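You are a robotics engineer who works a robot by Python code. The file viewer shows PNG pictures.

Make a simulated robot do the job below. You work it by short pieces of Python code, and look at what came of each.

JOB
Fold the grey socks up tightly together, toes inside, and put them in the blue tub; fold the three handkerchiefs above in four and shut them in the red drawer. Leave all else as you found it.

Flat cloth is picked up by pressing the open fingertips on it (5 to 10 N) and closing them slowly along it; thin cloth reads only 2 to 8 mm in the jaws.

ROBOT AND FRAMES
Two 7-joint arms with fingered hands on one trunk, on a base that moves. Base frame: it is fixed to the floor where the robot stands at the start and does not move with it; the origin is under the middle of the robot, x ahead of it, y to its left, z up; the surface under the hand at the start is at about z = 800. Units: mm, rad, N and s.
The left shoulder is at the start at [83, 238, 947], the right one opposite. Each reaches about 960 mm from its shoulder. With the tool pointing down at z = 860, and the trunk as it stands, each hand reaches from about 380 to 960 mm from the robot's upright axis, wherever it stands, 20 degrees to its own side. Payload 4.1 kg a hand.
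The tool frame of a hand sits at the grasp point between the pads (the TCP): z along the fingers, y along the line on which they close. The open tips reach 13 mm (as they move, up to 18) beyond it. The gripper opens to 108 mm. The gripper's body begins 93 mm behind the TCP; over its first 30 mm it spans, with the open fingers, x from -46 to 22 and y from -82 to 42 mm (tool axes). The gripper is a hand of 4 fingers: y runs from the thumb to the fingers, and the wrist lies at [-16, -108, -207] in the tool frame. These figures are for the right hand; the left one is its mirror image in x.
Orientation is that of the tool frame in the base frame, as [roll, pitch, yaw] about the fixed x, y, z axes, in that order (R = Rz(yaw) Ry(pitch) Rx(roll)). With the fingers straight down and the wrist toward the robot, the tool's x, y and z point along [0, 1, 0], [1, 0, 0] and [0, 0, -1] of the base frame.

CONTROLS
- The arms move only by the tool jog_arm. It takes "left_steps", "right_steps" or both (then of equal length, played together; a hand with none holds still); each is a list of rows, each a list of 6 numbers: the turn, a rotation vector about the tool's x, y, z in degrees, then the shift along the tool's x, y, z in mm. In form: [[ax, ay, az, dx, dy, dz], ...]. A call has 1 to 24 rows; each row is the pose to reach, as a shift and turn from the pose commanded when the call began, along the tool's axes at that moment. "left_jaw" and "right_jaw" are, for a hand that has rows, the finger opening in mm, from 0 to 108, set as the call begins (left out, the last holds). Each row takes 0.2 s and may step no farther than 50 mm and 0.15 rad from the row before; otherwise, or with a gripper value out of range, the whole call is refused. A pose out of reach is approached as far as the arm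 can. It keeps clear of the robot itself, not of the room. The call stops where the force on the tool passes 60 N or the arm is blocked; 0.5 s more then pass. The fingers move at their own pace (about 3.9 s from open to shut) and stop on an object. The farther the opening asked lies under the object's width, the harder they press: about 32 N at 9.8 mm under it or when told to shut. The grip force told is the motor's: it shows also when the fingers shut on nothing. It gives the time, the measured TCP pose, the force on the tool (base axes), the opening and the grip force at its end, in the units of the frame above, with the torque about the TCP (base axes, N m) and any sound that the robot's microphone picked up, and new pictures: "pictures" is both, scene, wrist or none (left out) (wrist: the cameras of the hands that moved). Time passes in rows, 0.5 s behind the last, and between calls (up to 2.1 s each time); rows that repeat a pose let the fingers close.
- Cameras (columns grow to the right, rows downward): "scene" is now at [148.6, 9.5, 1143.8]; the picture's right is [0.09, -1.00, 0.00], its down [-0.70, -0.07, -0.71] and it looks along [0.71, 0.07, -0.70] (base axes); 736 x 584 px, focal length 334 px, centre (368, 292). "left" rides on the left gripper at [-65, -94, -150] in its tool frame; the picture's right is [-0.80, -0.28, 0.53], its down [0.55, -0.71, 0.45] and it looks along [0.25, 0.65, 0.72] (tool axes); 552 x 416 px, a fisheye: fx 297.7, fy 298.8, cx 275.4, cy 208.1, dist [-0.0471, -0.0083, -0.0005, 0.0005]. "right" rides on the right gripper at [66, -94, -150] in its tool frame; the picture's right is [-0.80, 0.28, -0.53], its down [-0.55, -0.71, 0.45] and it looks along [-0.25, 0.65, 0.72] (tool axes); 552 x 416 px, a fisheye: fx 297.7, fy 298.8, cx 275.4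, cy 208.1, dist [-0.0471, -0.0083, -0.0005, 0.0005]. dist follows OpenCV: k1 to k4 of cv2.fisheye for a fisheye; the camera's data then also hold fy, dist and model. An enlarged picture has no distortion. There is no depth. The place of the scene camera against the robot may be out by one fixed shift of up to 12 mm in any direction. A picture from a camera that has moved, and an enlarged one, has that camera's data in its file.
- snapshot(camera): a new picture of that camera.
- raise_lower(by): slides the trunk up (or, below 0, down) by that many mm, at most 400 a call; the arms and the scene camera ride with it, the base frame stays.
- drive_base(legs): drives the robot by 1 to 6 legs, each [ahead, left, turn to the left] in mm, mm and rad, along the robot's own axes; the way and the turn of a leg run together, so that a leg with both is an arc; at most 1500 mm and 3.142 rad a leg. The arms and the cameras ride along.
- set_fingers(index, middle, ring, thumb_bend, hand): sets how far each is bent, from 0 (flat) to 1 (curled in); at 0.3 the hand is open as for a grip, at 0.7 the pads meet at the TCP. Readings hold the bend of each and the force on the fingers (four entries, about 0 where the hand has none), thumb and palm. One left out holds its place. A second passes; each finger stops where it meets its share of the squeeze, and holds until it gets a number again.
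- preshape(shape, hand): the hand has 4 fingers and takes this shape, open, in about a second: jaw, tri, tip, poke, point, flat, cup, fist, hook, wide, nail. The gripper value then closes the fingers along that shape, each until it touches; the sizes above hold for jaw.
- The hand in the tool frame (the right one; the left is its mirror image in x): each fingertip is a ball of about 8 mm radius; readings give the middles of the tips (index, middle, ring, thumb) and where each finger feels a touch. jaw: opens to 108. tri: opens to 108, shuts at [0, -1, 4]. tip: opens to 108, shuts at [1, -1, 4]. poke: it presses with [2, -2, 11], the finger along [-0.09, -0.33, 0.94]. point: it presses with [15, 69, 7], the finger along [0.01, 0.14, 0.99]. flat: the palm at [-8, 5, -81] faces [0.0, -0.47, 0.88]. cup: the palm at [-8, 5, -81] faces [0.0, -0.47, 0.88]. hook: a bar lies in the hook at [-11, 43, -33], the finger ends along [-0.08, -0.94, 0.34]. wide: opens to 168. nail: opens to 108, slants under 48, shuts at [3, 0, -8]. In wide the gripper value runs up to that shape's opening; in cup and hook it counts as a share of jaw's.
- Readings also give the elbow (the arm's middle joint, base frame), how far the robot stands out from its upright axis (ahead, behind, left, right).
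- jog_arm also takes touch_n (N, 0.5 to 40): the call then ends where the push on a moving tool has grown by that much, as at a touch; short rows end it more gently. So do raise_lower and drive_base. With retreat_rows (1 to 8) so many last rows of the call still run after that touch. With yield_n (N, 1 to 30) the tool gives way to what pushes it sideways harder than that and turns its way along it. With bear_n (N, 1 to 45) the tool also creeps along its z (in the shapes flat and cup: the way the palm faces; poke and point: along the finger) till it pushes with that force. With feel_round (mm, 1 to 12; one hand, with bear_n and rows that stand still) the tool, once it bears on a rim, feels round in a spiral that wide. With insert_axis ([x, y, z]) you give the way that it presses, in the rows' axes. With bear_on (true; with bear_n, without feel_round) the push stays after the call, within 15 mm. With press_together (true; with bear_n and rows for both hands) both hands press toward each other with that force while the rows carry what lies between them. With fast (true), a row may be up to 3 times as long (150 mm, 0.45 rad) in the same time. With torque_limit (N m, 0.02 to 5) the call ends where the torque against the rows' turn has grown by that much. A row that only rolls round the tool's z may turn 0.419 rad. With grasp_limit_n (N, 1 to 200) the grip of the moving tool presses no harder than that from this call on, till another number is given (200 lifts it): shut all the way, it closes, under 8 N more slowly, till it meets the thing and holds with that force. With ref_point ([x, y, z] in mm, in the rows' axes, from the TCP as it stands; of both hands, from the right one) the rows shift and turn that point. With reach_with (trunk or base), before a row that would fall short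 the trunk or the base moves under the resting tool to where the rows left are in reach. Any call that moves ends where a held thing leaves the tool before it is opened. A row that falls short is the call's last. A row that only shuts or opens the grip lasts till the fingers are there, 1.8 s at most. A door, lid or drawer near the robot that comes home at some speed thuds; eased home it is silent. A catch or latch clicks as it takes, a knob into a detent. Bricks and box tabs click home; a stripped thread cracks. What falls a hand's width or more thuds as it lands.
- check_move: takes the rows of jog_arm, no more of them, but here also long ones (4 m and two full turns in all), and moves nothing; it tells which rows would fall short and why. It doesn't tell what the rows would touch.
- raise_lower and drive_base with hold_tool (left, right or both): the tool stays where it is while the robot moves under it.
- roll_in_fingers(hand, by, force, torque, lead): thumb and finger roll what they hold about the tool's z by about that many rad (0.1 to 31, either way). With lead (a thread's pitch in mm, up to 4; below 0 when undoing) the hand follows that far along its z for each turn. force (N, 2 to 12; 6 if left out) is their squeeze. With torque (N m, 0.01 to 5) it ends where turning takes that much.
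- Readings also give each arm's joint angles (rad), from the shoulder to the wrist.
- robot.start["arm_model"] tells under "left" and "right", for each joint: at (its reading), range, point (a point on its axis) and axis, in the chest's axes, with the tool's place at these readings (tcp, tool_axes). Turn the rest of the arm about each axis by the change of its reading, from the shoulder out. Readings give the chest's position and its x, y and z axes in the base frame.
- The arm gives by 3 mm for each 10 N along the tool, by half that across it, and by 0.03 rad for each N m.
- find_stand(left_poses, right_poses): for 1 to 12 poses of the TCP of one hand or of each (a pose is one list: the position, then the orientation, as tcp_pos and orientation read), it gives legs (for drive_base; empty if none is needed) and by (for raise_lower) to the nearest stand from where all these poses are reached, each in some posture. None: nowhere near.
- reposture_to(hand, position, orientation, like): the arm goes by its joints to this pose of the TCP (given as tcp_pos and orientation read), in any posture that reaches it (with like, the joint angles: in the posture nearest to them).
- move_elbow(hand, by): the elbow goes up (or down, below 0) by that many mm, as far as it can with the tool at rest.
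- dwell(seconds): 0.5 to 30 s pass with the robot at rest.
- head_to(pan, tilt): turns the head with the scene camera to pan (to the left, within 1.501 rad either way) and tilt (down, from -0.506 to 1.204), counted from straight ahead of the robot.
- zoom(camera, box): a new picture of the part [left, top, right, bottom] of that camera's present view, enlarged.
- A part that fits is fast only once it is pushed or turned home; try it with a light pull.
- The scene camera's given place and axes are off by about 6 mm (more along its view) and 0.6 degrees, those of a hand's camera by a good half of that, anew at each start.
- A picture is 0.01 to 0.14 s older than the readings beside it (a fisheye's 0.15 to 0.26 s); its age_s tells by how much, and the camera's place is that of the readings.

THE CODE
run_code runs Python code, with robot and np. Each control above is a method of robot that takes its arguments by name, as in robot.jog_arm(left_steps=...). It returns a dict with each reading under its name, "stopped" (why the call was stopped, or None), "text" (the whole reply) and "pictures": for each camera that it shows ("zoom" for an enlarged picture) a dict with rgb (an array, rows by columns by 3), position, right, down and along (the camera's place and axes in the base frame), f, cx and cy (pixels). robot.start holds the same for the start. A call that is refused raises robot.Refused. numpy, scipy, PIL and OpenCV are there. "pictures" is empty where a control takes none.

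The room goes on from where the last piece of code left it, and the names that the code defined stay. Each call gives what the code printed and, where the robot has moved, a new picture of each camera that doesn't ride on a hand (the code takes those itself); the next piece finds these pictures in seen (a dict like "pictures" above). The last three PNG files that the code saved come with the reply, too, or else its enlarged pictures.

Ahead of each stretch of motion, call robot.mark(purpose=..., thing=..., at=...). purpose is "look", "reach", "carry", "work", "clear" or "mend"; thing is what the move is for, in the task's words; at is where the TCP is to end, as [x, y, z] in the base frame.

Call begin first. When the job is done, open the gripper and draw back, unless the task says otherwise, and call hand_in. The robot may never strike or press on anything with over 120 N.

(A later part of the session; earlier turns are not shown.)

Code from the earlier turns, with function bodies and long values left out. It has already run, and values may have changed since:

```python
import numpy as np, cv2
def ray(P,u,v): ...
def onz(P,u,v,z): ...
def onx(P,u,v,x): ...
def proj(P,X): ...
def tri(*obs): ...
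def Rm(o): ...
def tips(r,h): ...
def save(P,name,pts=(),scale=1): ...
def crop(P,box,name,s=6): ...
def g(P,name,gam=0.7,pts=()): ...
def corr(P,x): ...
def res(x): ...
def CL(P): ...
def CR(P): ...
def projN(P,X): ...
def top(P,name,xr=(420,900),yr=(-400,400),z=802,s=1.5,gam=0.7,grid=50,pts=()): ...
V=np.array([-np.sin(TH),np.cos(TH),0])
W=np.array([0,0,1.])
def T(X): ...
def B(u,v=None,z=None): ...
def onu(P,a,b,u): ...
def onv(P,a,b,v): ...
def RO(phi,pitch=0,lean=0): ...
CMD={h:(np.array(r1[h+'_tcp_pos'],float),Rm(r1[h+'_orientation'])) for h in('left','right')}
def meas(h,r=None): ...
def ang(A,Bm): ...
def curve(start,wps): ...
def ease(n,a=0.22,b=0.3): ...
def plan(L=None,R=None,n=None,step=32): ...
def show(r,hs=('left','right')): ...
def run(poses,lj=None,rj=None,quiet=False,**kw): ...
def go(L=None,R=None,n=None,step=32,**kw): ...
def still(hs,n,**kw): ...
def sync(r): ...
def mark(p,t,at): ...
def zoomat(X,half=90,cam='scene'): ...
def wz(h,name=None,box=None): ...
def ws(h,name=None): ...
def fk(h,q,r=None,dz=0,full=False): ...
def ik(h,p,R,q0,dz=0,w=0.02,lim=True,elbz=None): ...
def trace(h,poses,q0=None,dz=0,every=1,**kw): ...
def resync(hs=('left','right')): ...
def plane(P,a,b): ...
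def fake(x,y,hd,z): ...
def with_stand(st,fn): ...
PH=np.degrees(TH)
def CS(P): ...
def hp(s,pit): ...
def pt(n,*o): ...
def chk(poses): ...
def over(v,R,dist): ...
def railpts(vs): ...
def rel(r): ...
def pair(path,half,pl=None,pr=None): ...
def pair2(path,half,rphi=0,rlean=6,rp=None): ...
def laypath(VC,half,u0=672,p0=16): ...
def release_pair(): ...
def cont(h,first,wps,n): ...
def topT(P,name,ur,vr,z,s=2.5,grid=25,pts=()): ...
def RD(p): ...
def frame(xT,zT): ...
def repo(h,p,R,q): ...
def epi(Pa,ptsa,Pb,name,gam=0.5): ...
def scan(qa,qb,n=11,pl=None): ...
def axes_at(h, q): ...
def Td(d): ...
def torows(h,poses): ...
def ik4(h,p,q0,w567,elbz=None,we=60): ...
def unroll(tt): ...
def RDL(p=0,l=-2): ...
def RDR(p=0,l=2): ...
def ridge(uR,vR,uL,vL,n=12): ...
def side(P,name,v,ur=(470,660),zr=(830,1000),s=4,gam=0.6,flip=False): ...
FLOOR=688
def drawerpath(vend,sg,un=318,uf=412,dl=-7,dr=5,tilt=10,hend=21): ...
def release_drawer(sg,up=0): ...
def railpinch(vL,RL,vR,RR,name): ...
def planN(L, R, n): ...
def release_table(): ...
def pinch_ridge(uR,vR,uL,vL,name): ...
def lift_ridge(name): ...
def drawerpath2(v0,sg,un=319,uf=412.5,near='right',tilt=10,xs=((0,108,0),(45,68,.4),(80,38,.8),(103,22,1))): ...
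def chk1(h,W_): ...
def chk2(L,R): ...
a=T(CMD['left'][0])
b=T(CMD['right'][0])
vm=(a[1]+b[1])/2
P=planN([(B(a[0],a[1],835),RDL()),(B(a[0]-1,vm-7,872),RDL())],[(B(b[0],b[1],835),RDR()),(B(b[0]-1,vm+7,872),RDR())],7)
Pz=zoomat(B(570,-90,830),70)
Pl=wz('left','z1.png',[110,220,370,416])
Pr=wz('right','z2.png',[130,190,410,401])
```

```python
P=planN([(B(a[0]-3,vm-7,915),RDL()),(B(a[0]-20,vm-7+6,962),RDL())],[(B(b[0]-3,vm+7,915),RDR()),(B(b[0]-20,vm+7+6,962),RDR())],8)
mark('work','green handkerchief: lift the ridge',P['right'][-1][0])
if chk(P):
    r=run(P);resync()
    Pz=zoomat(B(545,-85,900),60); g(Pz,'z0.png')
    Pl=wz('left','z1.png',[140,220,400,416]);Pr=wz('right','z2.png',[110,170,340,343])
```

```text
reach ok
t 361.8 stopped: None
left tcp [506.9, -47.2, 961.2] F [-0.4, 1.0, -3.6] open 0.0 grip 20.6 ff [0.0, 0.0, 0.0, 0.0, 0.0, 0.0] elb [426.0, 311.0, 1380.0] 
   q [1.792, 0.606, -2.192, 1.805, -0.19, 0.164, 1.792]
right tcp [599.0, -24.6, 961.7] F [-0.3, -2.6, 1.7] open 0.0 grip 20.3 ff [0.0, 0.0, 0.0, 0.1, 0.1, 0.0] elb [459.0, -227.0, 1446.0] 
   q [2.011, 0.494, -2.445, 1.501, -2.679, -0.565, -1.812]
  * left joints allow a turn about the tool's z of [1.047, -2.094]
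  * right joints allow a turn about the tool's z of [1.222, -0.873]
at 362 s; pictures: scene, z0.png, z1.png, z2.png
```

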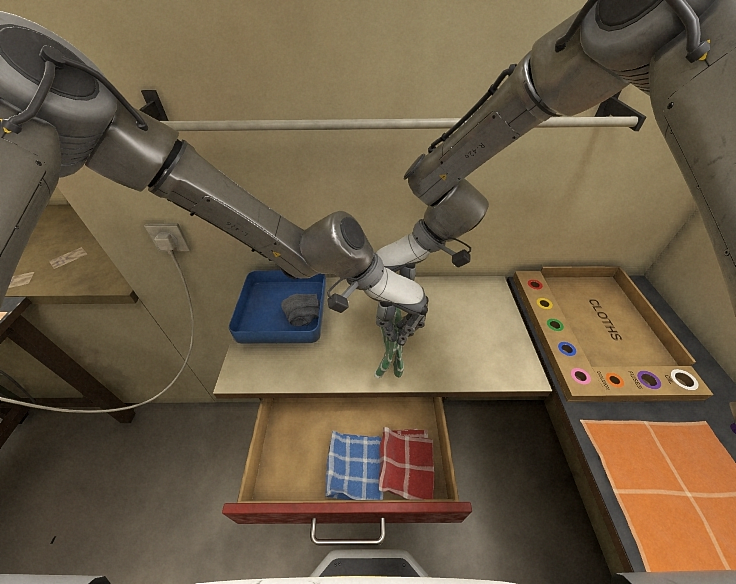

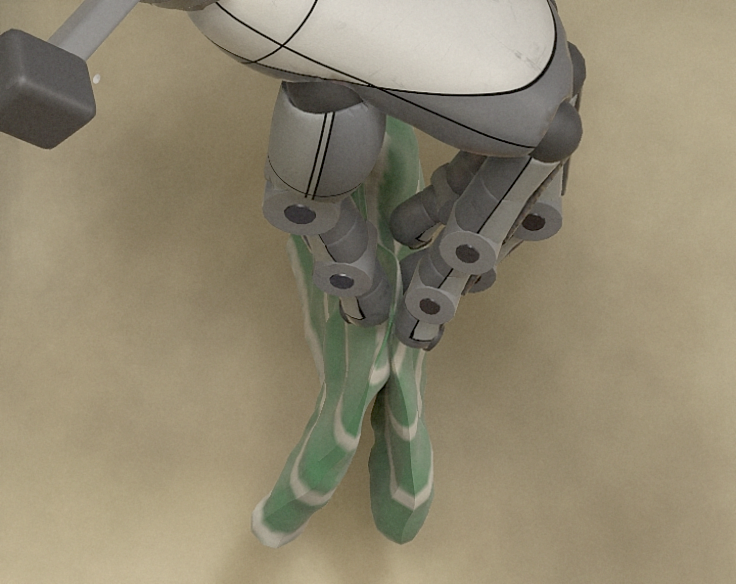

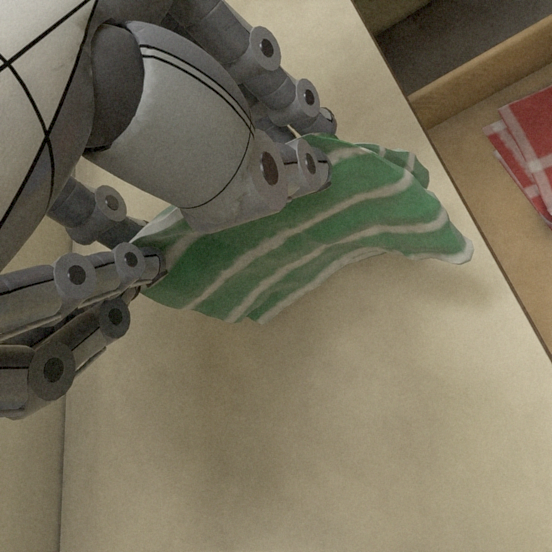

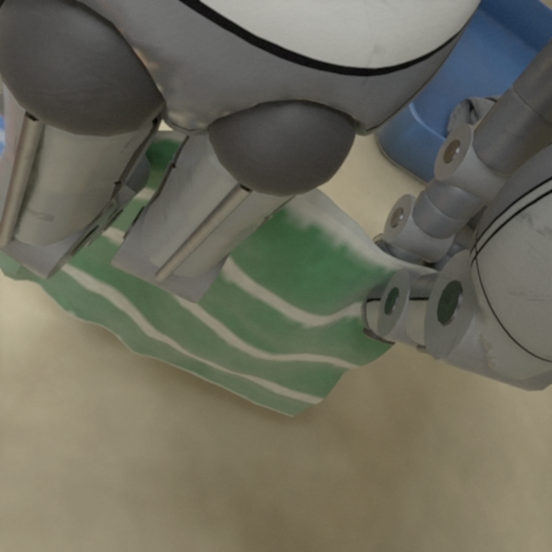

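```python
pt('left near corner',(Pz,272,543),(Pl,472,256))
un,uf=320,413
way=[(386,70,955,0,7),(un+1.5,152,885,0,14),(un,164,FLOOR+137,0,15),(un,188,FLOOR+117,0,16),(un,195,FLOOR+105,0,16),(un,152,FLOOR+68,-2,12),(un,118,FLOOR+38,-4,7),(un,97,FLOOR+21,-5,5)]
L_=[(B(u,v-7,z),RDL(pl,0)) for u,v,z,pl,pr in way];R_=[(B(u+uf-un,v+6,z),RDR(pr,0)) for u,v,z,pl,pr in way]
P1=planN(L_[:5],R_[:5],20)
old=dict(CMD);CMD['left']=P1['left'][-1];CMD['right']=P1['right'][-1];P2=planN(L_[5:],R_[5:],11);CMD.update(old)
PP={h:P1[h]+P2[h] for h in P1}
print([T(p).round().tolist() for p,R in P1['right']][6:])
mark('carry','green handkerchief',P2['left'][-1][0])
if chk(PP):
    r=run(P1);resync()
    Pl=wz('left','z1.png',[140,200,420,411]);Pr=wz('right','z2.png',[62,170,382,411]);Pz=zoomat(B(365,170,740),75); g(Pz,'z0.png')
```

```text
left near corner [472.4 -48.3 858.2] [2.2, 2.2]
[[507.0, 39.0, 958.0], [492.0, 58.0, 957.0], [478.0, 77.0, 955.0], [462.0, 96.0, 949.0], [445.0, 116.0, 937.0], [430.0, 135.0, 920.0], [419.0, 150.0, 901.0], [414.0, 159.0, 882.0], [414.0, 163.0, 856.0], [413.0, 168.0, 831.0], [413.0, 179.0, 816.0], [413.0, 193.0, 806.0], [413.0, 199.0, 797.0], [413.0, 201.0, 793.0]]
reach ok
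t 367.7 stopped: None
left tcp [300.7, 215.2, 791.7] F [0.4, 1.1, -0.2] open 0.0 grip 20.5 ff [0.1, 0.1, 0.0, 0.1, 0.0, 0.0] elb [249.0, 549.0, 1240.0] 
   q [1.103, 1.227, -2.211, 2.086, -0.679, -0.002, 1.342]
right tcp [392.4, 237.5, 792.3] F [0.3, 0.0, 2.5] open 0.0 grip 20.2 ff [0.0, 0.0, 0.0, 0.0, 0.1, 0.0] elb [470.0, -165.0, 1189.0] 
   q [1.398, 0.168, -1.876, 1.429, -2.452, 0.056, -2.389]
  * left joints allow a turn about the tool's z of [1.92, -2.269]
  * right joints allow a turn about the tool's z of [0.698, -0.873]
at 368 s; pictures: scene, z1.png, z2.png, z0.png
```

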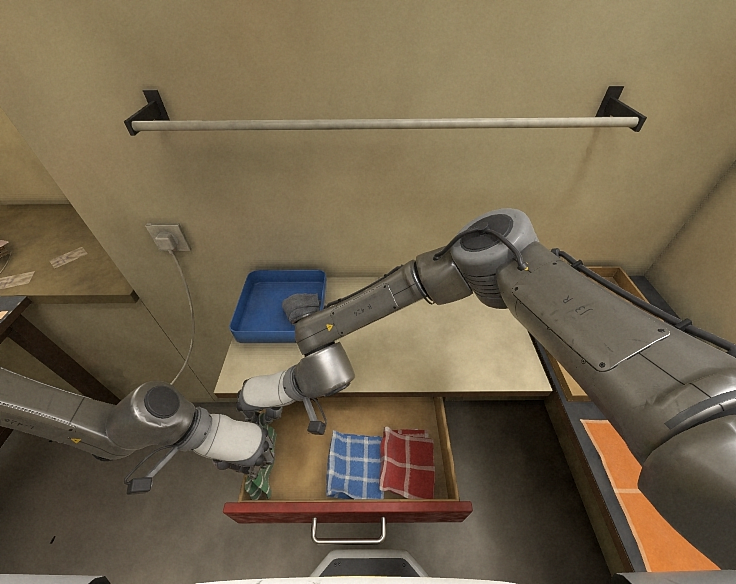

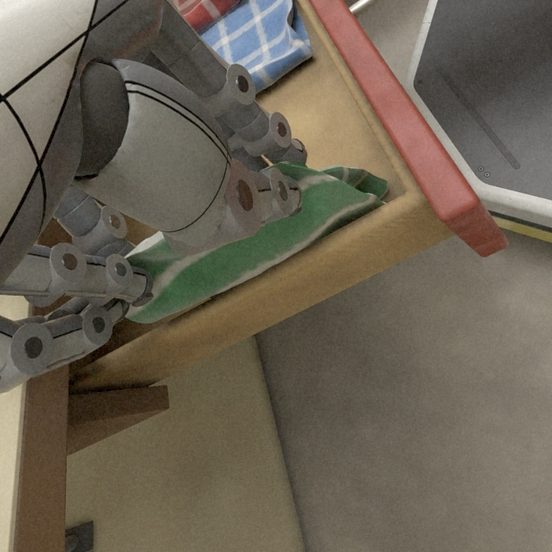

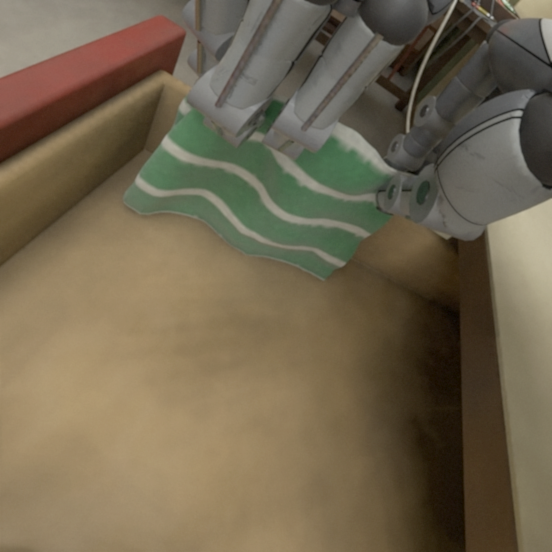

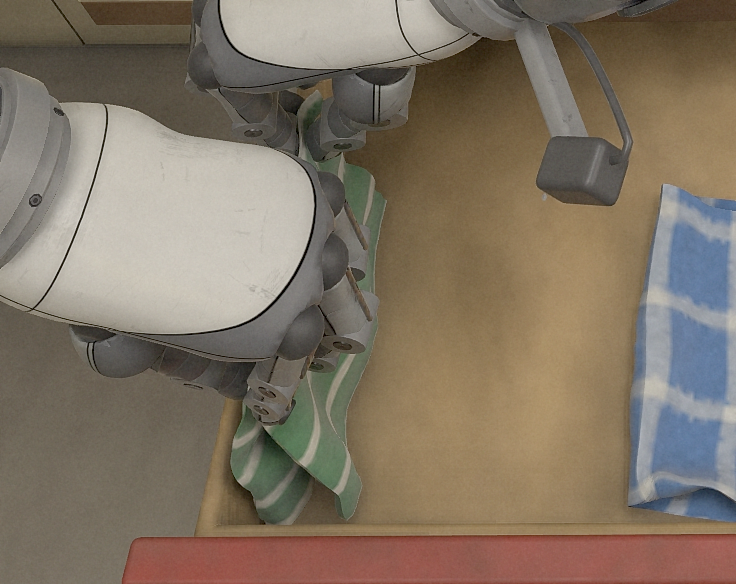

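```python
pt('far corner',(Pz,386,200),(Pr,326,280))
pt('near corner',(Pz,347,519),(Pr,138,214))
pt('near edge',(Pz,361,487),(Pr,124,200))
pt('far stripe',(Pz,372,178),(Pr,343,264))
print(T(CMD['left'][0]),T(CMD['right'][0]))
for q in [(326,280),(245,253),(190,215),(138,214)]: print(T(onz(Pr,*q,689)))
```

```text
far corner [430.6 187.9 674.2] [0.5, 0.5]
near corner [299.  182.6 658.6] [1.0, 1.0]
near edge [299.1 164.9 708.2] [2.2, 2.2]
far stripe [429.3 188.5 702.7] [0.0, 0.0]
[319.1 186.9 791.7] [413. 201. 793.]
[425.8 180.5 689. ]
[368.  173.7 689. ]
[327.1 180.  689. ]
[304.6 168.  689. ]
at 368 s; pictures: none, as the robot has not moved
```

```python
way=[(un,201,FLOOR+110,-13,18),(un,200,FLOOR+101,-15,18),(un,176,FLOOR+94,-14,16),(un,148,FLOOR+73,-11,12),(un,118,FLOOR+43,-7,7),(un,96,FLOOR+21,-5,5)]
L_=[(B(u,v-7,z),RDL(pl,0)) for u,v,z,pl,pr in way];R_=[(B(u+uf-un,v+6,z),RDR(pr,0)) for u,v,z,pl,pr in way]
P=planN(L_,R_,18)
print([T(p).round().tolist() for p,R in P['right']])
mark('work','green handkerchief: lay it folded in four',P['left'][-1][0])
if chk(P):
    r=run(P);resync()
    Pl=wz('left','z1.png',[140,200,440,411]);Pr=wz('right','z2.png',[62,170,382,411]);Pz=zoomat(B(365,130,700),75); g(Pz,'z0.png')
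```

```text
[[413.0, 202.0, 794.0], [413.0, 204.0, 795.0], [413.0, 205.0, 797.0], [413.0, 206.0, 798.0], [413.0, 207.0, 798.0], [413.0, 207.0, 798.0], [413.0, 205.0, 788.0], [413.0, 190.0, 784.0], [413.0, 176.0, 779.0], [413.0, 165.0, 771.0], [413.0, 154.0, 761.0], [413.0, 144.0, 751.0], [413.0, 134.0, 741.0], [413.0, 124.0, 731.0], [413.0, 116.0, 723.0], [413.0, 109.0, 716.0], [413.0, 104.0, 711.0], [413.0, 102.0, 709.0]]
reach ok
t 372.0 stopped: None
left tcp [310.5, 117.3, 709.0] F [-0.3, 1.6, 0.2] open 0.0 grip 19.9 ff [0.0, 0.1, 0.0, 0.0, 0.0, 0.1] elb [326.0, 462.0, 1146.0] 
   q [1.037, 0.836, -2.218, 2.019, -0.138, -0.354, 0.965]
right tcp [401.6, 139.0, 708.4] F [-1.7, 0.4, 2.4] open 0.0 grip 20.6 ff [0.0, 0.0, 0.1, 0.1, 0.1, 0.0] elb [469.0, -180.0, 1176.0] 
   q [1.368, 0.19, -2.068, 1.41, -2.463, 0.054, -2.377]
  * left joints allow a turn about the tool's z of [1.222, -2.967]
  * right joints allow a turn about the tool's z of [0.698, -0.873]
at 372 s; pictures: scene, z1.png, z2.png, z0.png
```

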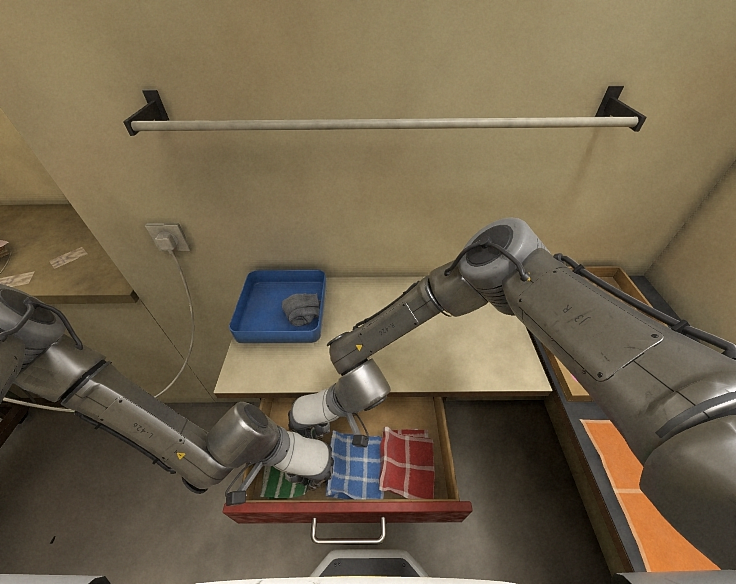

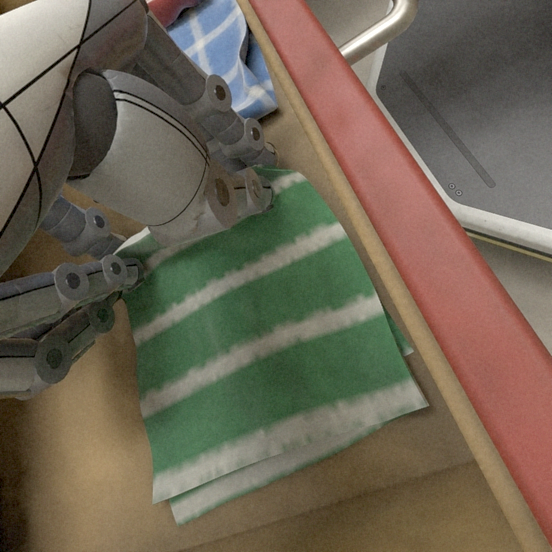

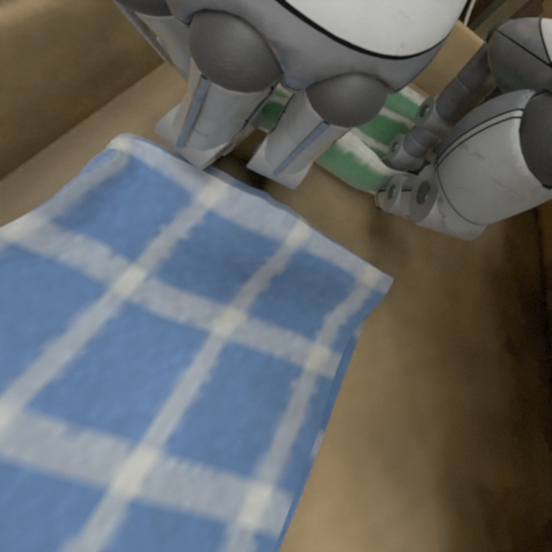

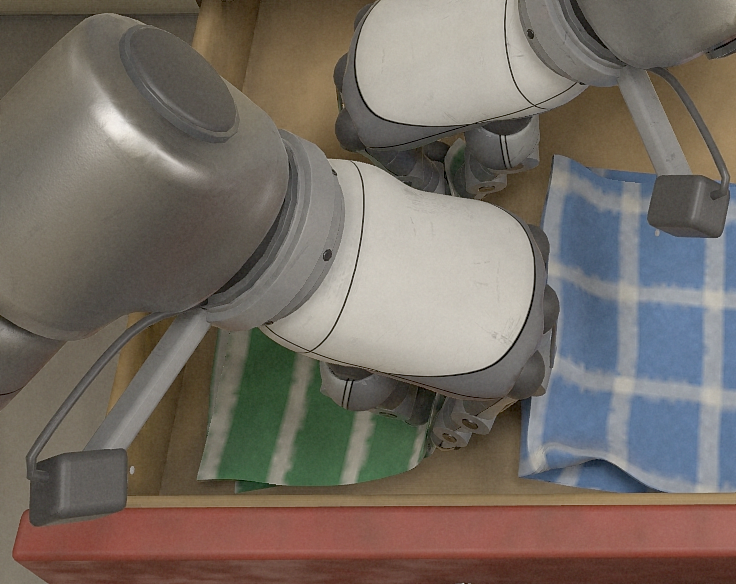

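```python
pt('blue far corner',(Pz,554,155),(Pr,393,278))
pt('blue near corner',(Pz,520,474),(Pr,122,134))
pt('blue near top',(Pz,535,456),(Pr,122,158))
pt('blue cross a',(Pz,628,296),(Pr,228,320))
pt('blue cross b',(Pz,624,385),(Pr,128,283))
pt('blue cross far',(Pz,630,205),(Pr,320,355))
for h in('left','right'):print(h,[T(t) for t in tips(r,h)])
```

```text
blue far corner [428.1  51.6 698.5] [0.9, 0.9]
blue near corner [295.5  55.5 696.1] [2.0, 2.0]
blue near top [302.1  48.9 694.6] [3.0, 3.0]
blue cross a [369.8  14.9 681.7] [1.0, 1.0]
blue cross b [331.7  14.1 687.8] [1.7, 1.7]
blue cross far [416.   16.7 668.7] [1.1, 1.1]
left [array([310.2,  88.5, 706.4]), array([328.2,  86. , 703.6]), array([347.7,  87.9, 709.3]), array([320.4, 102.4, 706.3])]
right [array([405.7, 105. , 704. ]), array([422.9, 106.7, 705.2]), array([439.7, 102.4, 707.8]), array([412.7,  90.9, 702.9])]
at 372 s; pictures: none, as the robot has not moved
```

```python
rp={}
for h in('left','right'):
    p,R=CMD[h];rp[h]=[(p-V*x+W*z,R) for x,z in[(2,0),(7,2),(13,5),(20,8),(27,9),(34,9),(40,11),(44,17)]]
vl=T(rp['left'][-1][0])[1];vr=T(rp['right'][-1][0])[1]
PL=cont('left',rp['left'],[(B(321,vl-3,775),RDL(-4,0)),(B(330,vl+50,850),RDL(0,0)),(B(345,215,880),RO(PH-75,8,0))],13)
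PR=cont('right',rp['right'],[(B(412,vr-6,775),RDR(4,0)),(B(408,-40,820),RDR(4,0)),(B(400,-125,820),RDR(4,0))],13)
P={'left':PL,'right':PR}
mark('clear','green handkerchief',PL[-1][0])
if chk(P):
    r=run(P,lj=30,rj=30);resync()
    Pz=zoomat(B(365,70,700),80); g(Pz,'z0.png')
    Pl=wz('left','z1.png',[220,170,480,366]);Pr=wz('right','z2.png',[62,140,382,381])
```

```text
reach ok
t 377.4 stopped: None
left tcp [324.4, 246.5, 879.5] F [-0.3, 0.0, -1.0] open 29.2 grip 0.1 ff [0.1, 0.0, 0.0, 0.0, 0.0, 0.1] elb [141.0, 591.0, 1287.0] 
   q [0.944, 1.548, -1.957, 2.311, -0.14, 0.01, 0.885]
right tcp [409.1, -88.9, 819.0] F [2.3, -0.6, 0.9] open 29.9 grip 0.0 ff [0.0, 0.1, 0.1, 0.0, 0.0, 0.1] elb [468.0, -386.0, 1302.0] 
   q [1.525, 0.808, -2.182, 1.965, -2.541, -0.003, -2.498]
  * left joints allow a turn about the tool's z of [4.189, -0.873]
  * right joints allow a turn about the tool's z of [1.222, -1.222]
at 377 s; pictures: scene, z0.png, z1.png, z2.png
```

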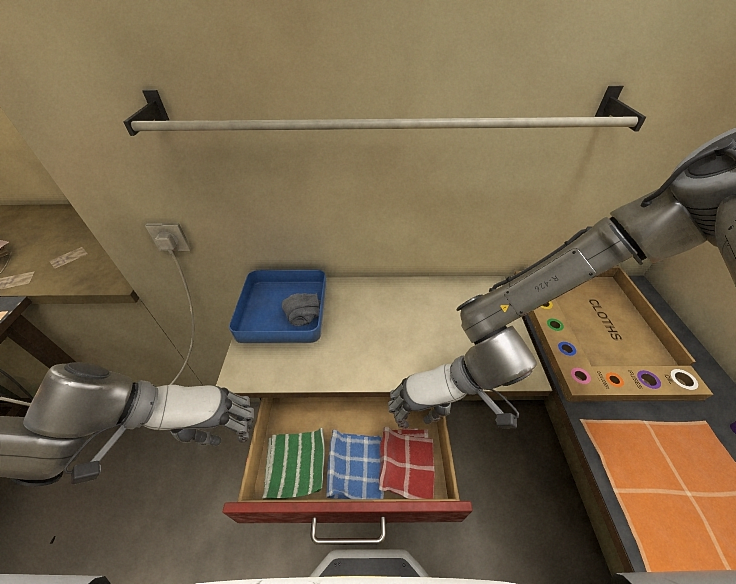

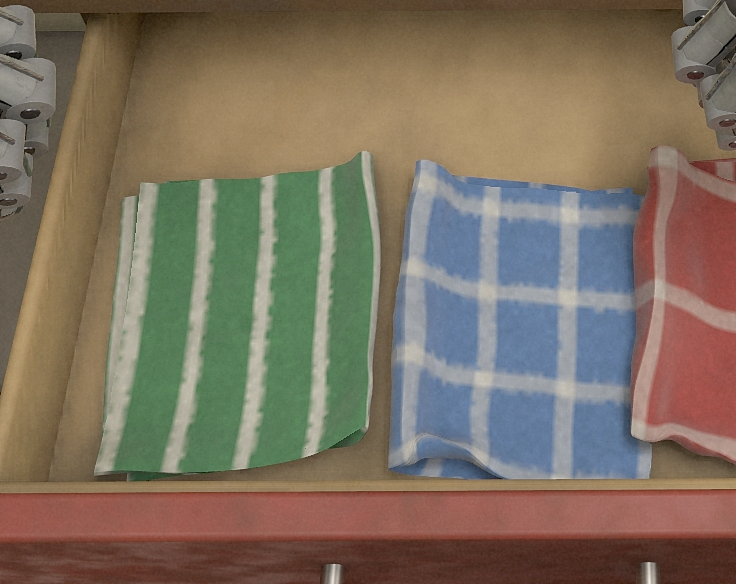

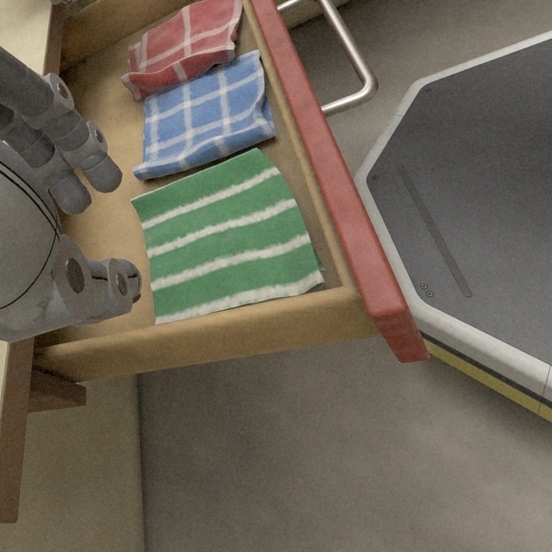

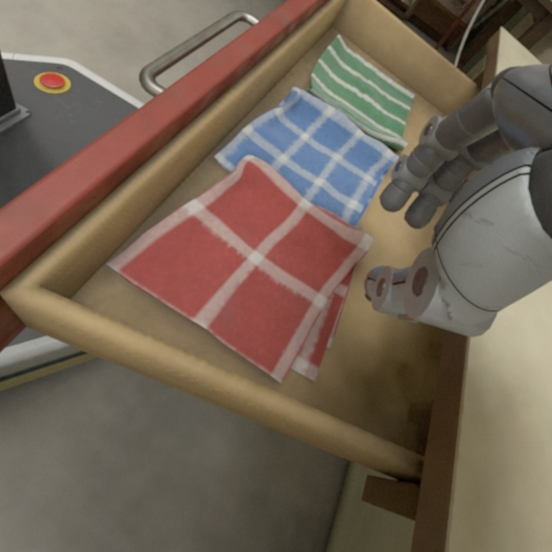

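```python
Pl=wz('left','z1.png',[265,165,385,285]);Pr=wz('right','z2.png',[175,160,305,290]);Pz=zoomat(B(365,0,700),70); g(Pz,'z0.png')
```

```text
at 377 s; pictures: z1.png, z2.png, z0.png
```

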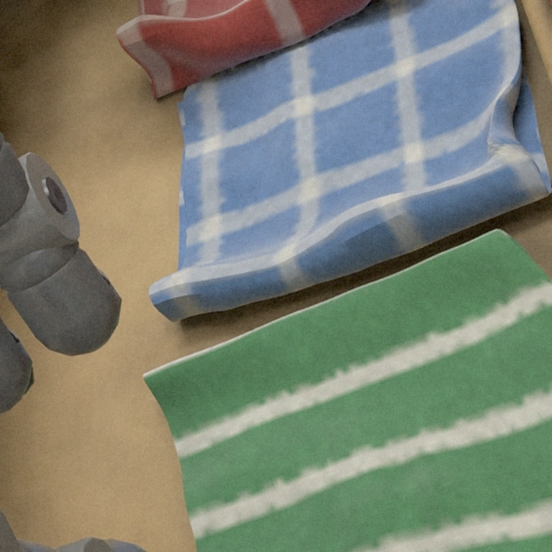

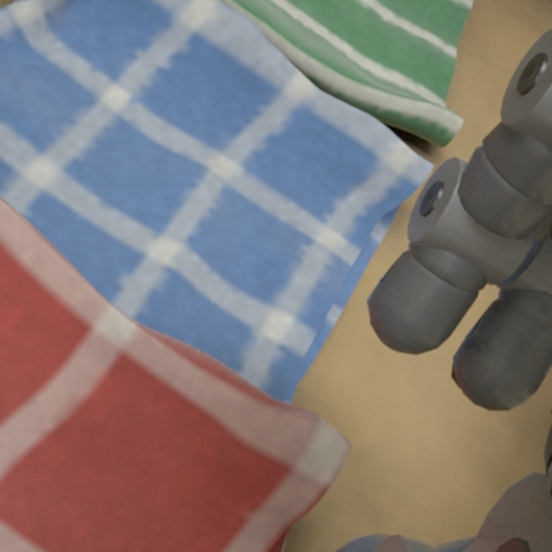

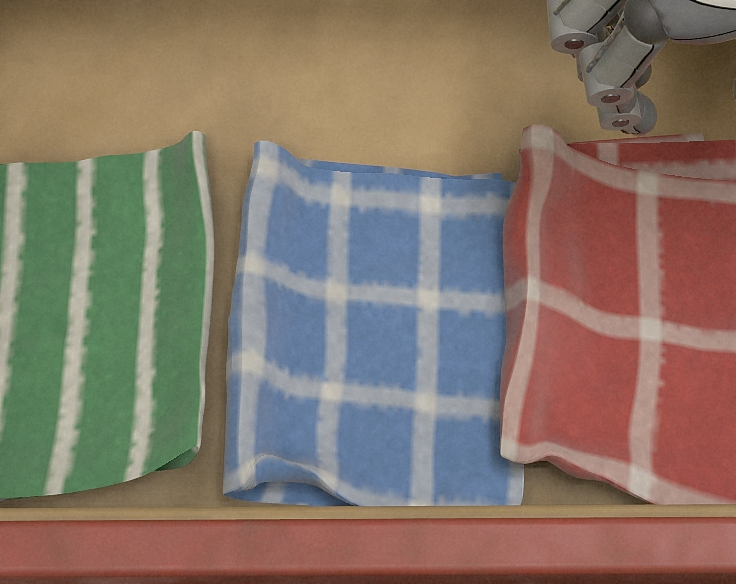

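```python
pt('blue flat a',(Pz,429,298),(Pl,303,104),(Pr,163,249))
pt('blue flat b',(Pz,337,292),(Pl,311,186),(Pr,225,168))
pt('blue flat c',(Pz,332,392),(Pl,413,153),(Pr,116,97))
pt('blue crease far',(Pz,263,143),(Pl,151,291),(Pr,430,165))
pt('blue crease mid',(Pz,252,264),(Pl,286,255),(Pr,300,85))
pt('blue crease mid2',(Pz,248,362),(Pl,390,198),(Pr,197,10))
pt('blue bump',(Pz,275,455),(Pl,505,110))
pt('green crease far',(Pz,196,132),(Pl,144,376),(Pr,462,120))
pt('green crease near',(Pz,198,450),(Pl,499,230))
pt('red crease far',(Pz,536,128),(Pl,118,33),(Pr,345,445))
```

```text
blue flat a [365.3 -24.4 688.3] [1.6, 1.3, 0.5]
blue flat b [368.6  14.3 687.6] [1.3, 1.9, 0.8]
blue flat c [331.1  15.5 685.5] [1.1, 1.0, 0.2]
blue crease far [424.2  48.1 706. ] [0.8, 1.1, 0.4]
blue crease mid [375.7  49.9 700.6] [1.1, 1.0, 0.2]
blue crease mid2 [336.6  47.5 704.9] [1.8, 0.9, 1.1]
blue bump [298.5  35.6 712.4] [4.5, 4.5]
green crease far [430.3  78.7 703.4] [0.7, 1.1, 0.5]
green crease near [308.5  67.  696.9] [0.2, 0.2]
red crease far [424.  -70.3 720.8] [0.9, 1.0, 0.3]
at 377 s; pictures: none, as the robot has not moved
```

```python
stroke=[(B(394,-108,752),RDR(2,0)),(B(393,-88,723),RDR(0,0)),(B(393,-64,708),RDR(0,0)),(B(393,-53,706),RDR(0,0)),(B(393,-50,745),RDR(0,0)),(B(385,-70,815),RDR(0,0))]
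print(chk1('right',stroke))
for v in(-110,-150):
  for phi0 in(0,25,45):
    for p0 in(5,20):
        Wp=[(B(300,v+10,830),RO(PH+(90+phi0)/2,p0/2,3)),(B(228,v,800),RO(PH+phi0,p0,4)),(B(228,v,738),RO(PH+phi0,p0,4)),(B(300,v,730),RO(PH+phi0*.6,(p0+50)/2,4)),(B(400,v,718),RO(PH+phi0*.2,48,4)),(B(468,v,715),RO(PH,55,4)),(B(400,v-30,760),RO(PH,45,4))]
        print(v,phi0,p0,chk1('right',stroke+Wp))
```

```text
ok
-110 0 5 short: row 8, 9, 10, 11, 12, 13 (row 8: joint 5, 7 at its end (1 is at the shoulder); short by 57.0 mm and 0.559 rad; another posture of the arm reaches the last pose; with reach_with the robot looks for a pl
-110 0 20 short: row 8, 9, 10, 11, 12, 13 (row 8: joint 5, 7 at its end (1 is at the shoulder); short by 60.0 mm and 0.611 rad; another posture of the arm reaches the last pose; with reach_with the robot looks for a pl
-110 25 5 short: row 8, 9, 10, 11, 12, 13 (row 8: joint 5, 7 at its end (1 is at the shoulder); short by 24.0 mm and 0.175 rad; another posture of the arm reaches the last pose; with reach_with the robot looks for a pl
-110 25 20 short: row 8, 9, 10, 11, 12, 13 (row 8: joint 5, 7 at its end (1 is at the shoulder); short by 32.0 mm and 0.227 rad; another posture of the arm reaches the last pose; with reach_with the robot looks for a pl
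-110 45 5 short: row 10, 11, 12, 13 (row 10: joint 5, 7 at its end (1 is at the shoulder); short by 54.0 mm and 0.384 rad; another posture of the arm reaches the last pose; with reach_with the robot looks for a place f
-110 45 20 short: row 10, 11, 12, 13 (row 10: joint 5, 7 at its end (1 is at the shoulder); short by 71.0 mm and 0.419 rad; another posture of the arm reaches the last pose; with reach_with the robot looks for a place f
-150 0 5 short: row 8, 9, 10, 11, 12, 13 (row 8: joint 4, 5, 7 at its end (1 is at the shoulder); short by 44.0 mm and 0.454 rad; another posture of the arm reaches the last pose; with reach_with the robot looks for a
-150 0 20 short: row 8, 9, 10, 11, 12, 13 (row 8: joint 5, 7 at its end (1 is at the shoulder); short by 50.0 mm and 0.506 rad; another posture of the arm reaches the last pose; with reach_with the robot looks for a pl
-150 25 5 short: row 8, 9, 10, 11, 12, 13 (row 8: joint 4, 5, 7 at its end (1 is at the shoulder); short by 6.0 mm and 0.035 rad; another posture of the arm reaches the last pose; with reach_with the robot looks for a 
-150 25 20 short: row 8, 9, 10, 11, 12, 13 (row 8: joint 5, 7 at its end (1 is at the shoulder); short by 17.0 mm and 0.122 rad; another posture of the arm reaches the last pose; with reach_with the robot looks for a pl
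-150 45 5 short: row 10, 11, 12, 13 (row 10: joint 5, 7 at its end (1 is at the shoulder); short by 17.0 mm and 0.122 rad; another posture of the arm reaches the last pose; with reach_with the robot looks for a place f
-150 45 20 short: row 10, 11, 12, 13 (row 10: joint 5, 7 at its end (1 is at the shoulder); short by 35.0 mm and 0.209 rad; another posture of the arm reaches the last pose; with reach_with the robot looks for a place f
at 377 s; pictures: scene
```

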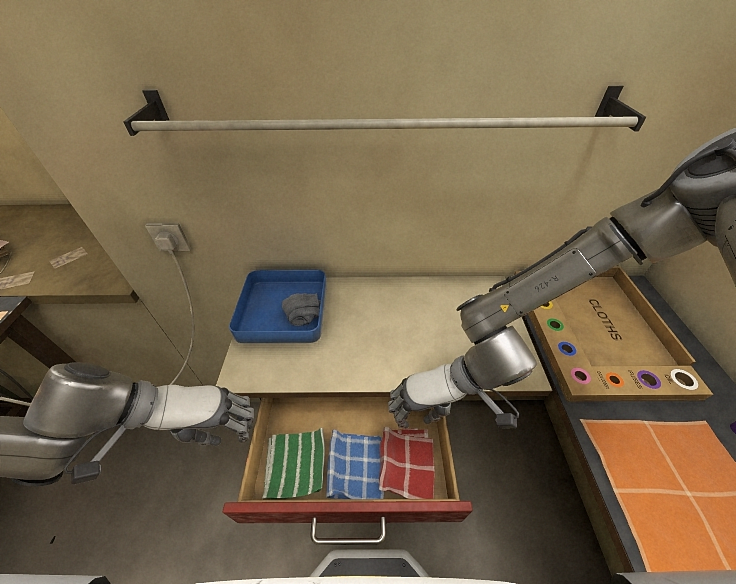

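```python
A=plan(R=stroke[:4],n=13)['right']
A=cont('right',A,[(B(393,-51,745),RDR(0,0)),(B(395,-90,820),RDR(2,0)),(B(420,-230,880),RO(PH+70,4,2))],11)
print([T(p).round().tolist() for p,R in A])
mark('work','red handkerchief: stroke the crease flat',stroke[3][0])
if chk({'right':A}):
    r=run({'right':A},rj=0);resync()
    Pl=wz('left','z1.png',[260,150,380,270]);Pr=wz('right','z2.png',[30,150,230,300]);Pz=zoomat(B(365,-60,700),70); g(Pz,'z0.png')
```

```text
[[399.0, -125.0, 815.0], [398.0, -124.0, 804.0], [397.0, -121.0, 791.0], [396.0, -118.0, 778.0], [395.0, -113.0, 766.0], [394.0, -109.0, 754.0], [393.0, -103.0, 742.0], [393.0, -95.0, 730.0], [393.0, -86.0, 721.0], [393.0, -75.0, 713.0], [393.0, -64.0, 708.0], [393.0, -56.0, 706.0], [393.0, -53.0, 706.0], [393.0, -52.0, 718.0], [393.0, -51.0, 744.0], [393.0, -58.0, 774.0], [394.0, -74.0, 802.0], [395.0, -93.0, 823.0], [398.0, -114.0, 840.0], [402.0, -139.0, 855.0], [407.0, -167.0, 867.0], [413.0, -197.0, 876.0], [418.0, -220.0, 879.0], [420.0, -230.0, 880.0]]
reach ok
t 383.1 stopped: None
right tcp [438.3, -191.1, 879.0] F [-1.0, -0.8, 2.5] open 0.0 grip 3.1 ff [0.0, 0.0, 0.1, 0.0, 0.0, 0.0] elb [399.0, -491.0, 1362.0] 
   q [1.62, 1.162, -2.272, 2.077, -2.475, -0.033, -2.429]
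  * right joints allow a turn about the tool's z of [6.283, -0.873]
at 383 s; pictures: scene, z1.png, z2.png, z0.png
```

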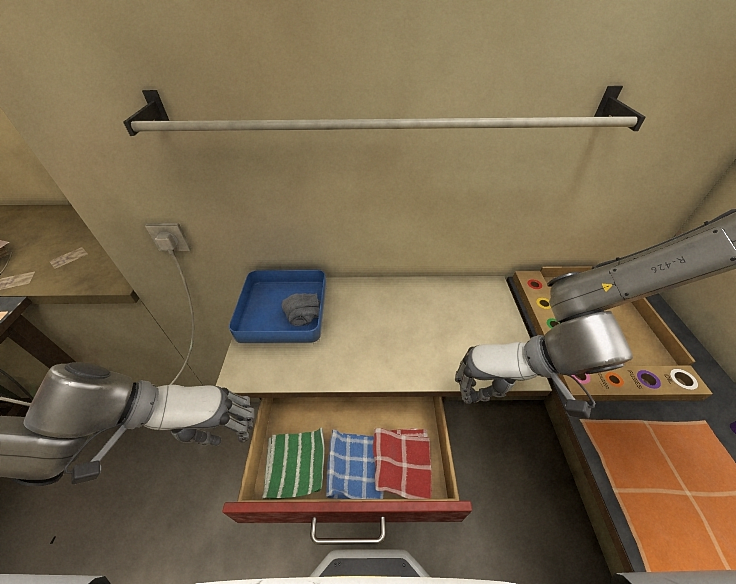

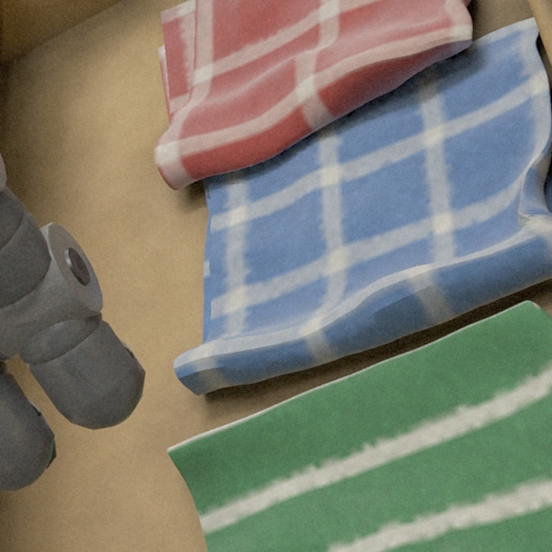

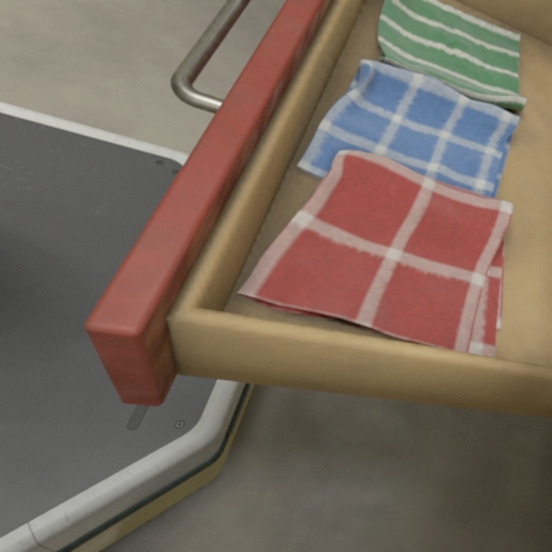

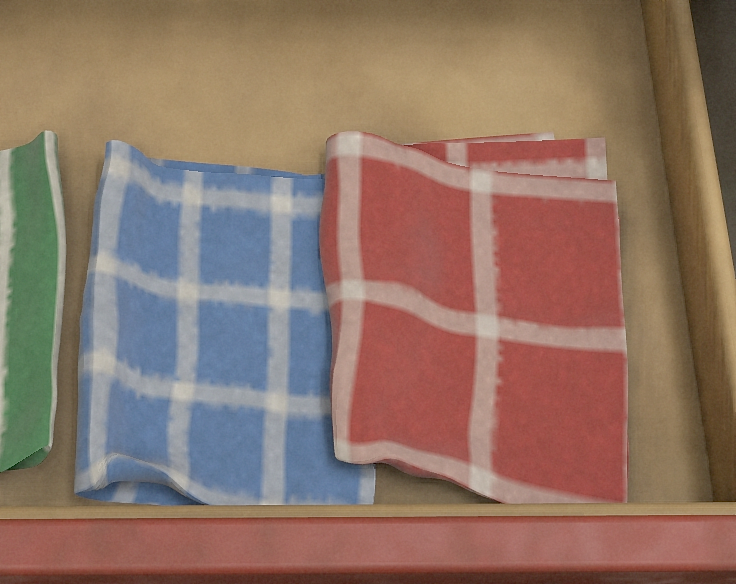

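```python
pt('red crease far',(Pz,349,145),(Pl,168,153),(Pr,506,207))
pt('red crease mid',(Pz,351,290),(Pl,307,90),(Pr,429,184))
pt('red crease near',(Pz,345,452),(Pl,463,33),(Pr,343,153))
pt('red centre',(Pz,486,326),(Pr,394,254))
Pd=zoomat(B(240,10,740),140);g(Pd,'z0.png')
for v in(125,160):
  for phi0 in(0,-25,-45):
    for p0 in(5,20):
        Wp=[(B(270,v+40,840),RO(PH+(-75+phi0)/2,p0/2+4,-3)),(B(228,v,800),RO(PH+phi0,p0,-4)),(B(228,v,738),RO(PH+phi0,p0,-4)),(B(300,v,730),RO(PH+phi0*.6,(p0+50)/2,-4)),(B(400,v,718),RO(PH+phi0*.2,48,-4)),(B(468,v,715),RO(PH,55,-4)),(B(400,v+30,760),RO(PH,45,-4))]
        print(v,phi0,p0,chk1('left',Wp))
```

```text
red crease far [421.9 -53.5 706. ] [1.3, 1.5, 0.2]
red crease mid [362.7 -53.1 705.3] [1.5, 1.8, 0.3]
red crease near [304.2 -48.2 703.5] [1.6, 1.8, 0.5]
red centre [ 353.9 -108.9  690.4] [0.8, 0.8]
125 0 5 ok
125 0 20 ok
125 -25 5 ok
125 -25 20 ok
125 -45 5 ok
125 -45 20 ok
160 0 5 ok
160 0 20 ok
160 -25 5 ok
160 -25 20 ok
160 -45 5 ok
160 -45 20 ok
at 383 s; pictures: scene, z0.png
```

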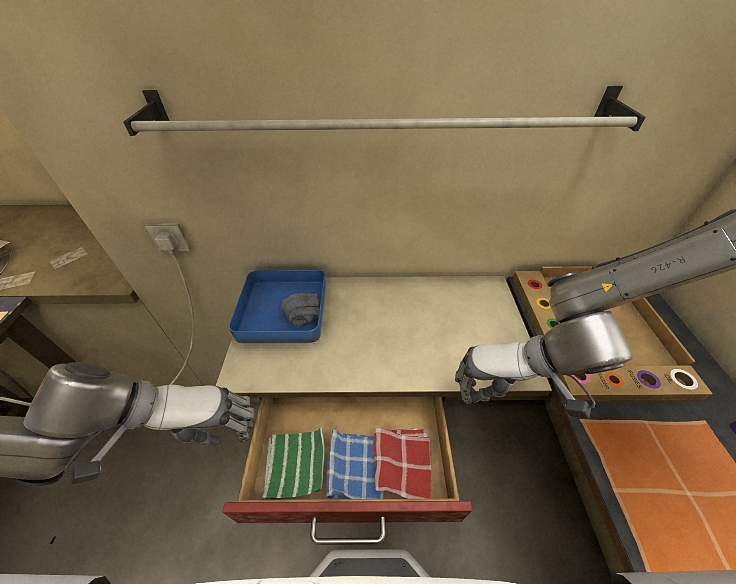

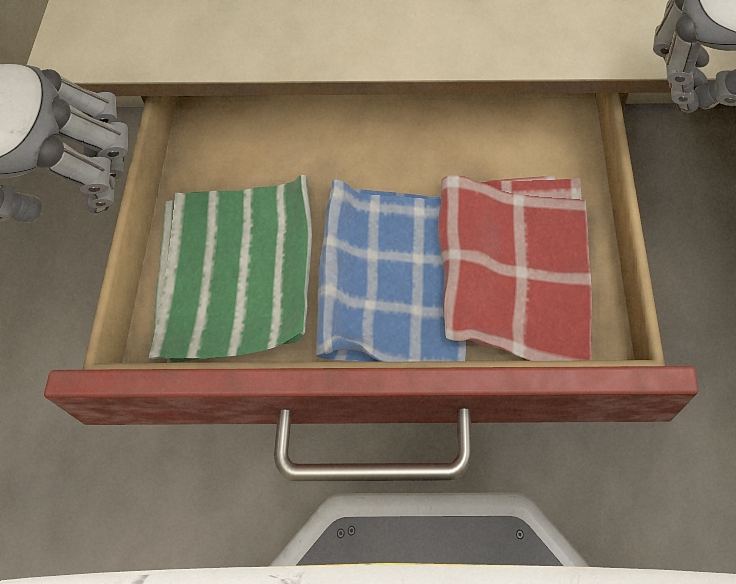

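```python
resync()
v=128
app=[(B(262,185,850),RO(PH-50,16,-3)),(B(216,v+6,790),RO(PH-28,26,-4)),(B(216,v,742),RO(PH-24,29,-4))]
push=[(B(245,v,731),RO(PH-21,32,-4)),(B(310,v,726),RO(PH-13,41,-4)),(B(390,v,720),RO(PH-4,51,-4)),(B(445,v,718),RO(PH,55,-4))]
A=plan(L=app,n=12)['left'];old=CMD['left'];CMD['left']=A[-1];Bp=plan(L=push,n=20)['left'];CMD['left']=old
fin=[(B(u,v,718),RO(PH,55,-4)) for u in np.linspace(448,476,10)]
print(max(ang(a[1],b[1]) for a,b in zip(A,A[1:])))
if chk({'left':A+Bp+fin}):
    mark('reach','red drawer',A[-1][0])
    r=run({'left':A},lj=0);resync()
    if r['stopped'] is None and np.linalg.norm(meas('left')[0]-A[-1][0])<6:
        print([T(t) for t in tips(r,'left')])
        mark('work','red drawer: push it shut',fin[-1][0])
        if chk({'left':Bp+fin}):
            r=run({'left':Bp});resync()
    Pd=zoomat(B(450,10,740),140);g(Pd,'z0.png');ws('left','z1.png')
```

```text
0.11461666074774826
reach ok
t 386.0 stopped: None
left tcp [204.0, 144.8, 742.7] F [0.3, 1.4, -1.5] open 0.0 grip 2.3 ff [0.1, 0.0, 0.0, 0.0, 0.0, 0.1] elb [-263.0, 260.0, 1027.0] 
   q [-0.909, 0.328, -0.436, 1.97, -0.927, 0.209, 0.88]
  * left joints allow a turn about the tool's z of [4.887, -0.524]
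[array([219.1, 114.1, 741.4]), array([224.8, 131. , 740.5]), array([231.8, 149.1, 742.2]), array([212.5, 124.9, 736.8])]
reach ok
t 392.1 stopped: None
left tcp [430.8, 168.8, 717.5] F [-2.2, 0.3, -4.1] open 0.0 grip 3.4 ff [0.0, 0.7, 0.0, 0.1, 0.0, 0.1] elb [-94.0, 262.0, 909.0] 
   q [-0.403, 0.213, -0.559, 1.787, 1.028, 0.503, -0.956]
  * left_touch [None, [9.2, 24.3, 1.3], None, None]
  * left joints allow a turn about the tool's z of [5.236, -0.698]
at 393 s; pictures: scene, z0.png, z1.png
```

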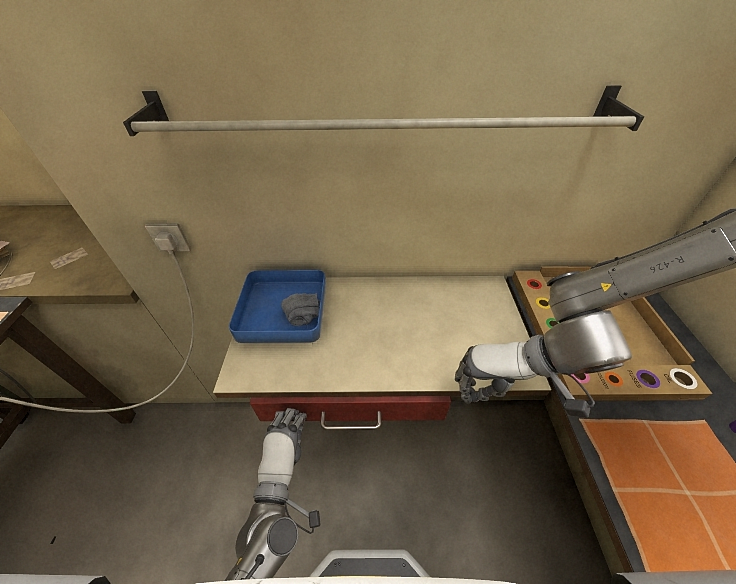

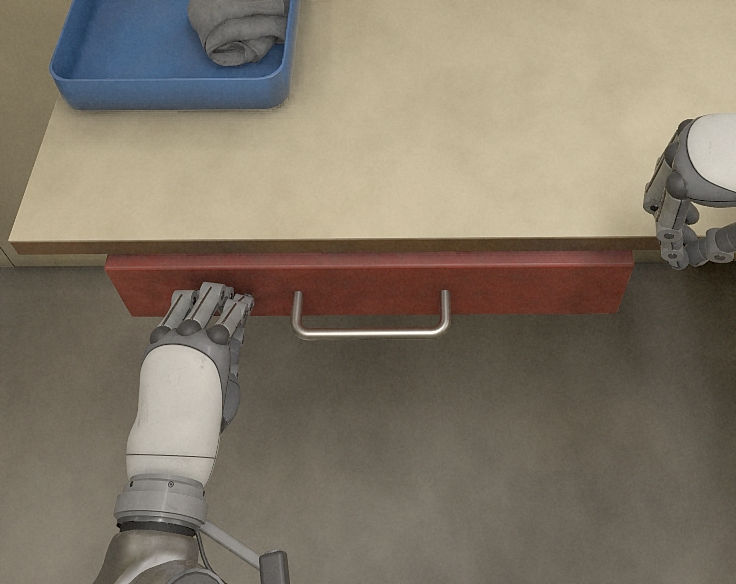

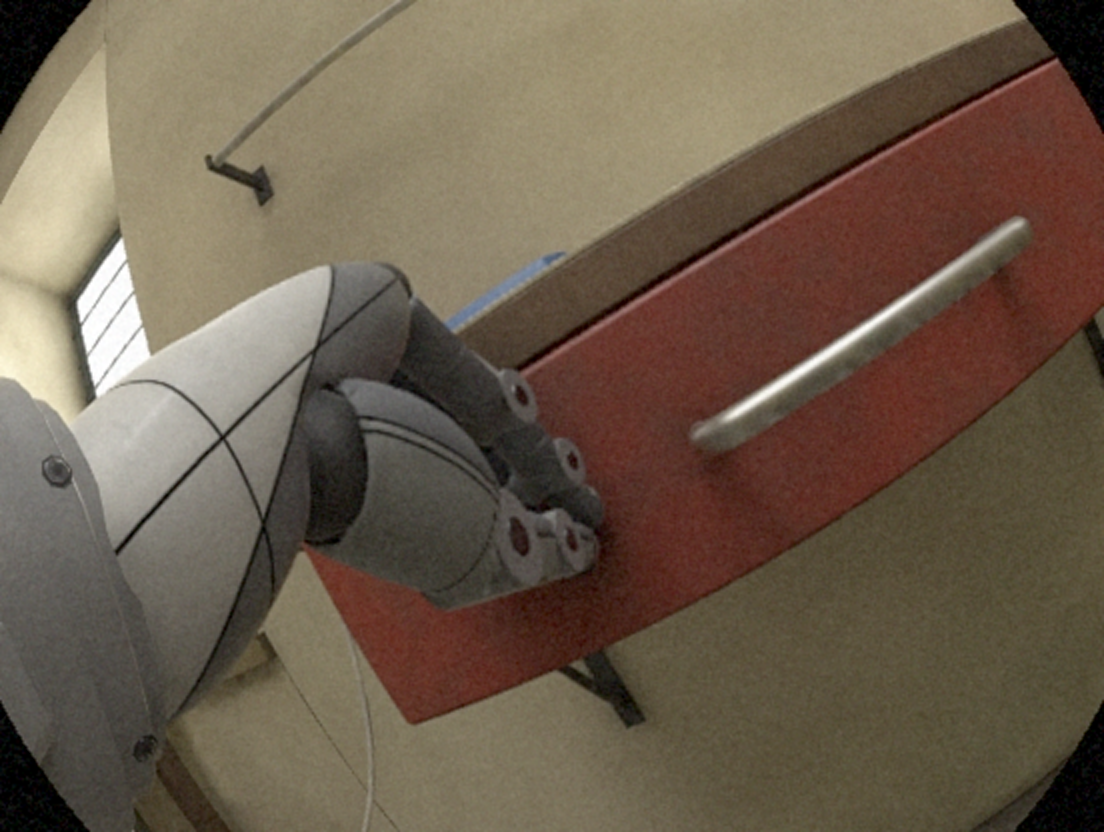

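```python
mark('work','red drawer: ease it home',B(468,v,718))
r=run({'left':fin},touch_n=12)
print(T(meas('left')[0]),[T(t) for t in tips(r,'left')])
Pd=zoomat(B(470,10,740),120);g(Pd,'z0.png');Wl=ws('left','z1.png')
```

```text
t 395.3 stopped: stopped in row 10 (left hand): the force on the tool changed by as much as was asked; the commanded pose now lies on the row's line, as far along as the tool got
left tcp [453.3, 169.8, 718.6] F [-4.3, -0.5, -3.9] open 0.0 grip 2.7 ff [0.0, 4.1, 0.0, 0.0, 0.0, 0.0] elb [-77.0, 255.0, 902.0] 
   q [-0.365, 0.183, -0.525, 1.765, 1.04, 0.464, -0.969]
  * left_touch [None, [9.4, 22.2, 0.1], None, None]
  * left joints allow a turn about the tool's z of [5.411, -0.698]
  * heard thud
  * stopped in row 10 (left hand) the force on the tool changed by as much as was asked; the commanded pose now lies on the row's line, as far along as the tool got
[466.9 127.8 718.6] [array([471.7, 119.3, 719.8]), array([471.3, 137. , 718. ]), array([470.5, 155.2, 721.2]), array([465.3, 126.6, 710.8])]
at 395 s; pictures: scene, z0.png, z1.png
```

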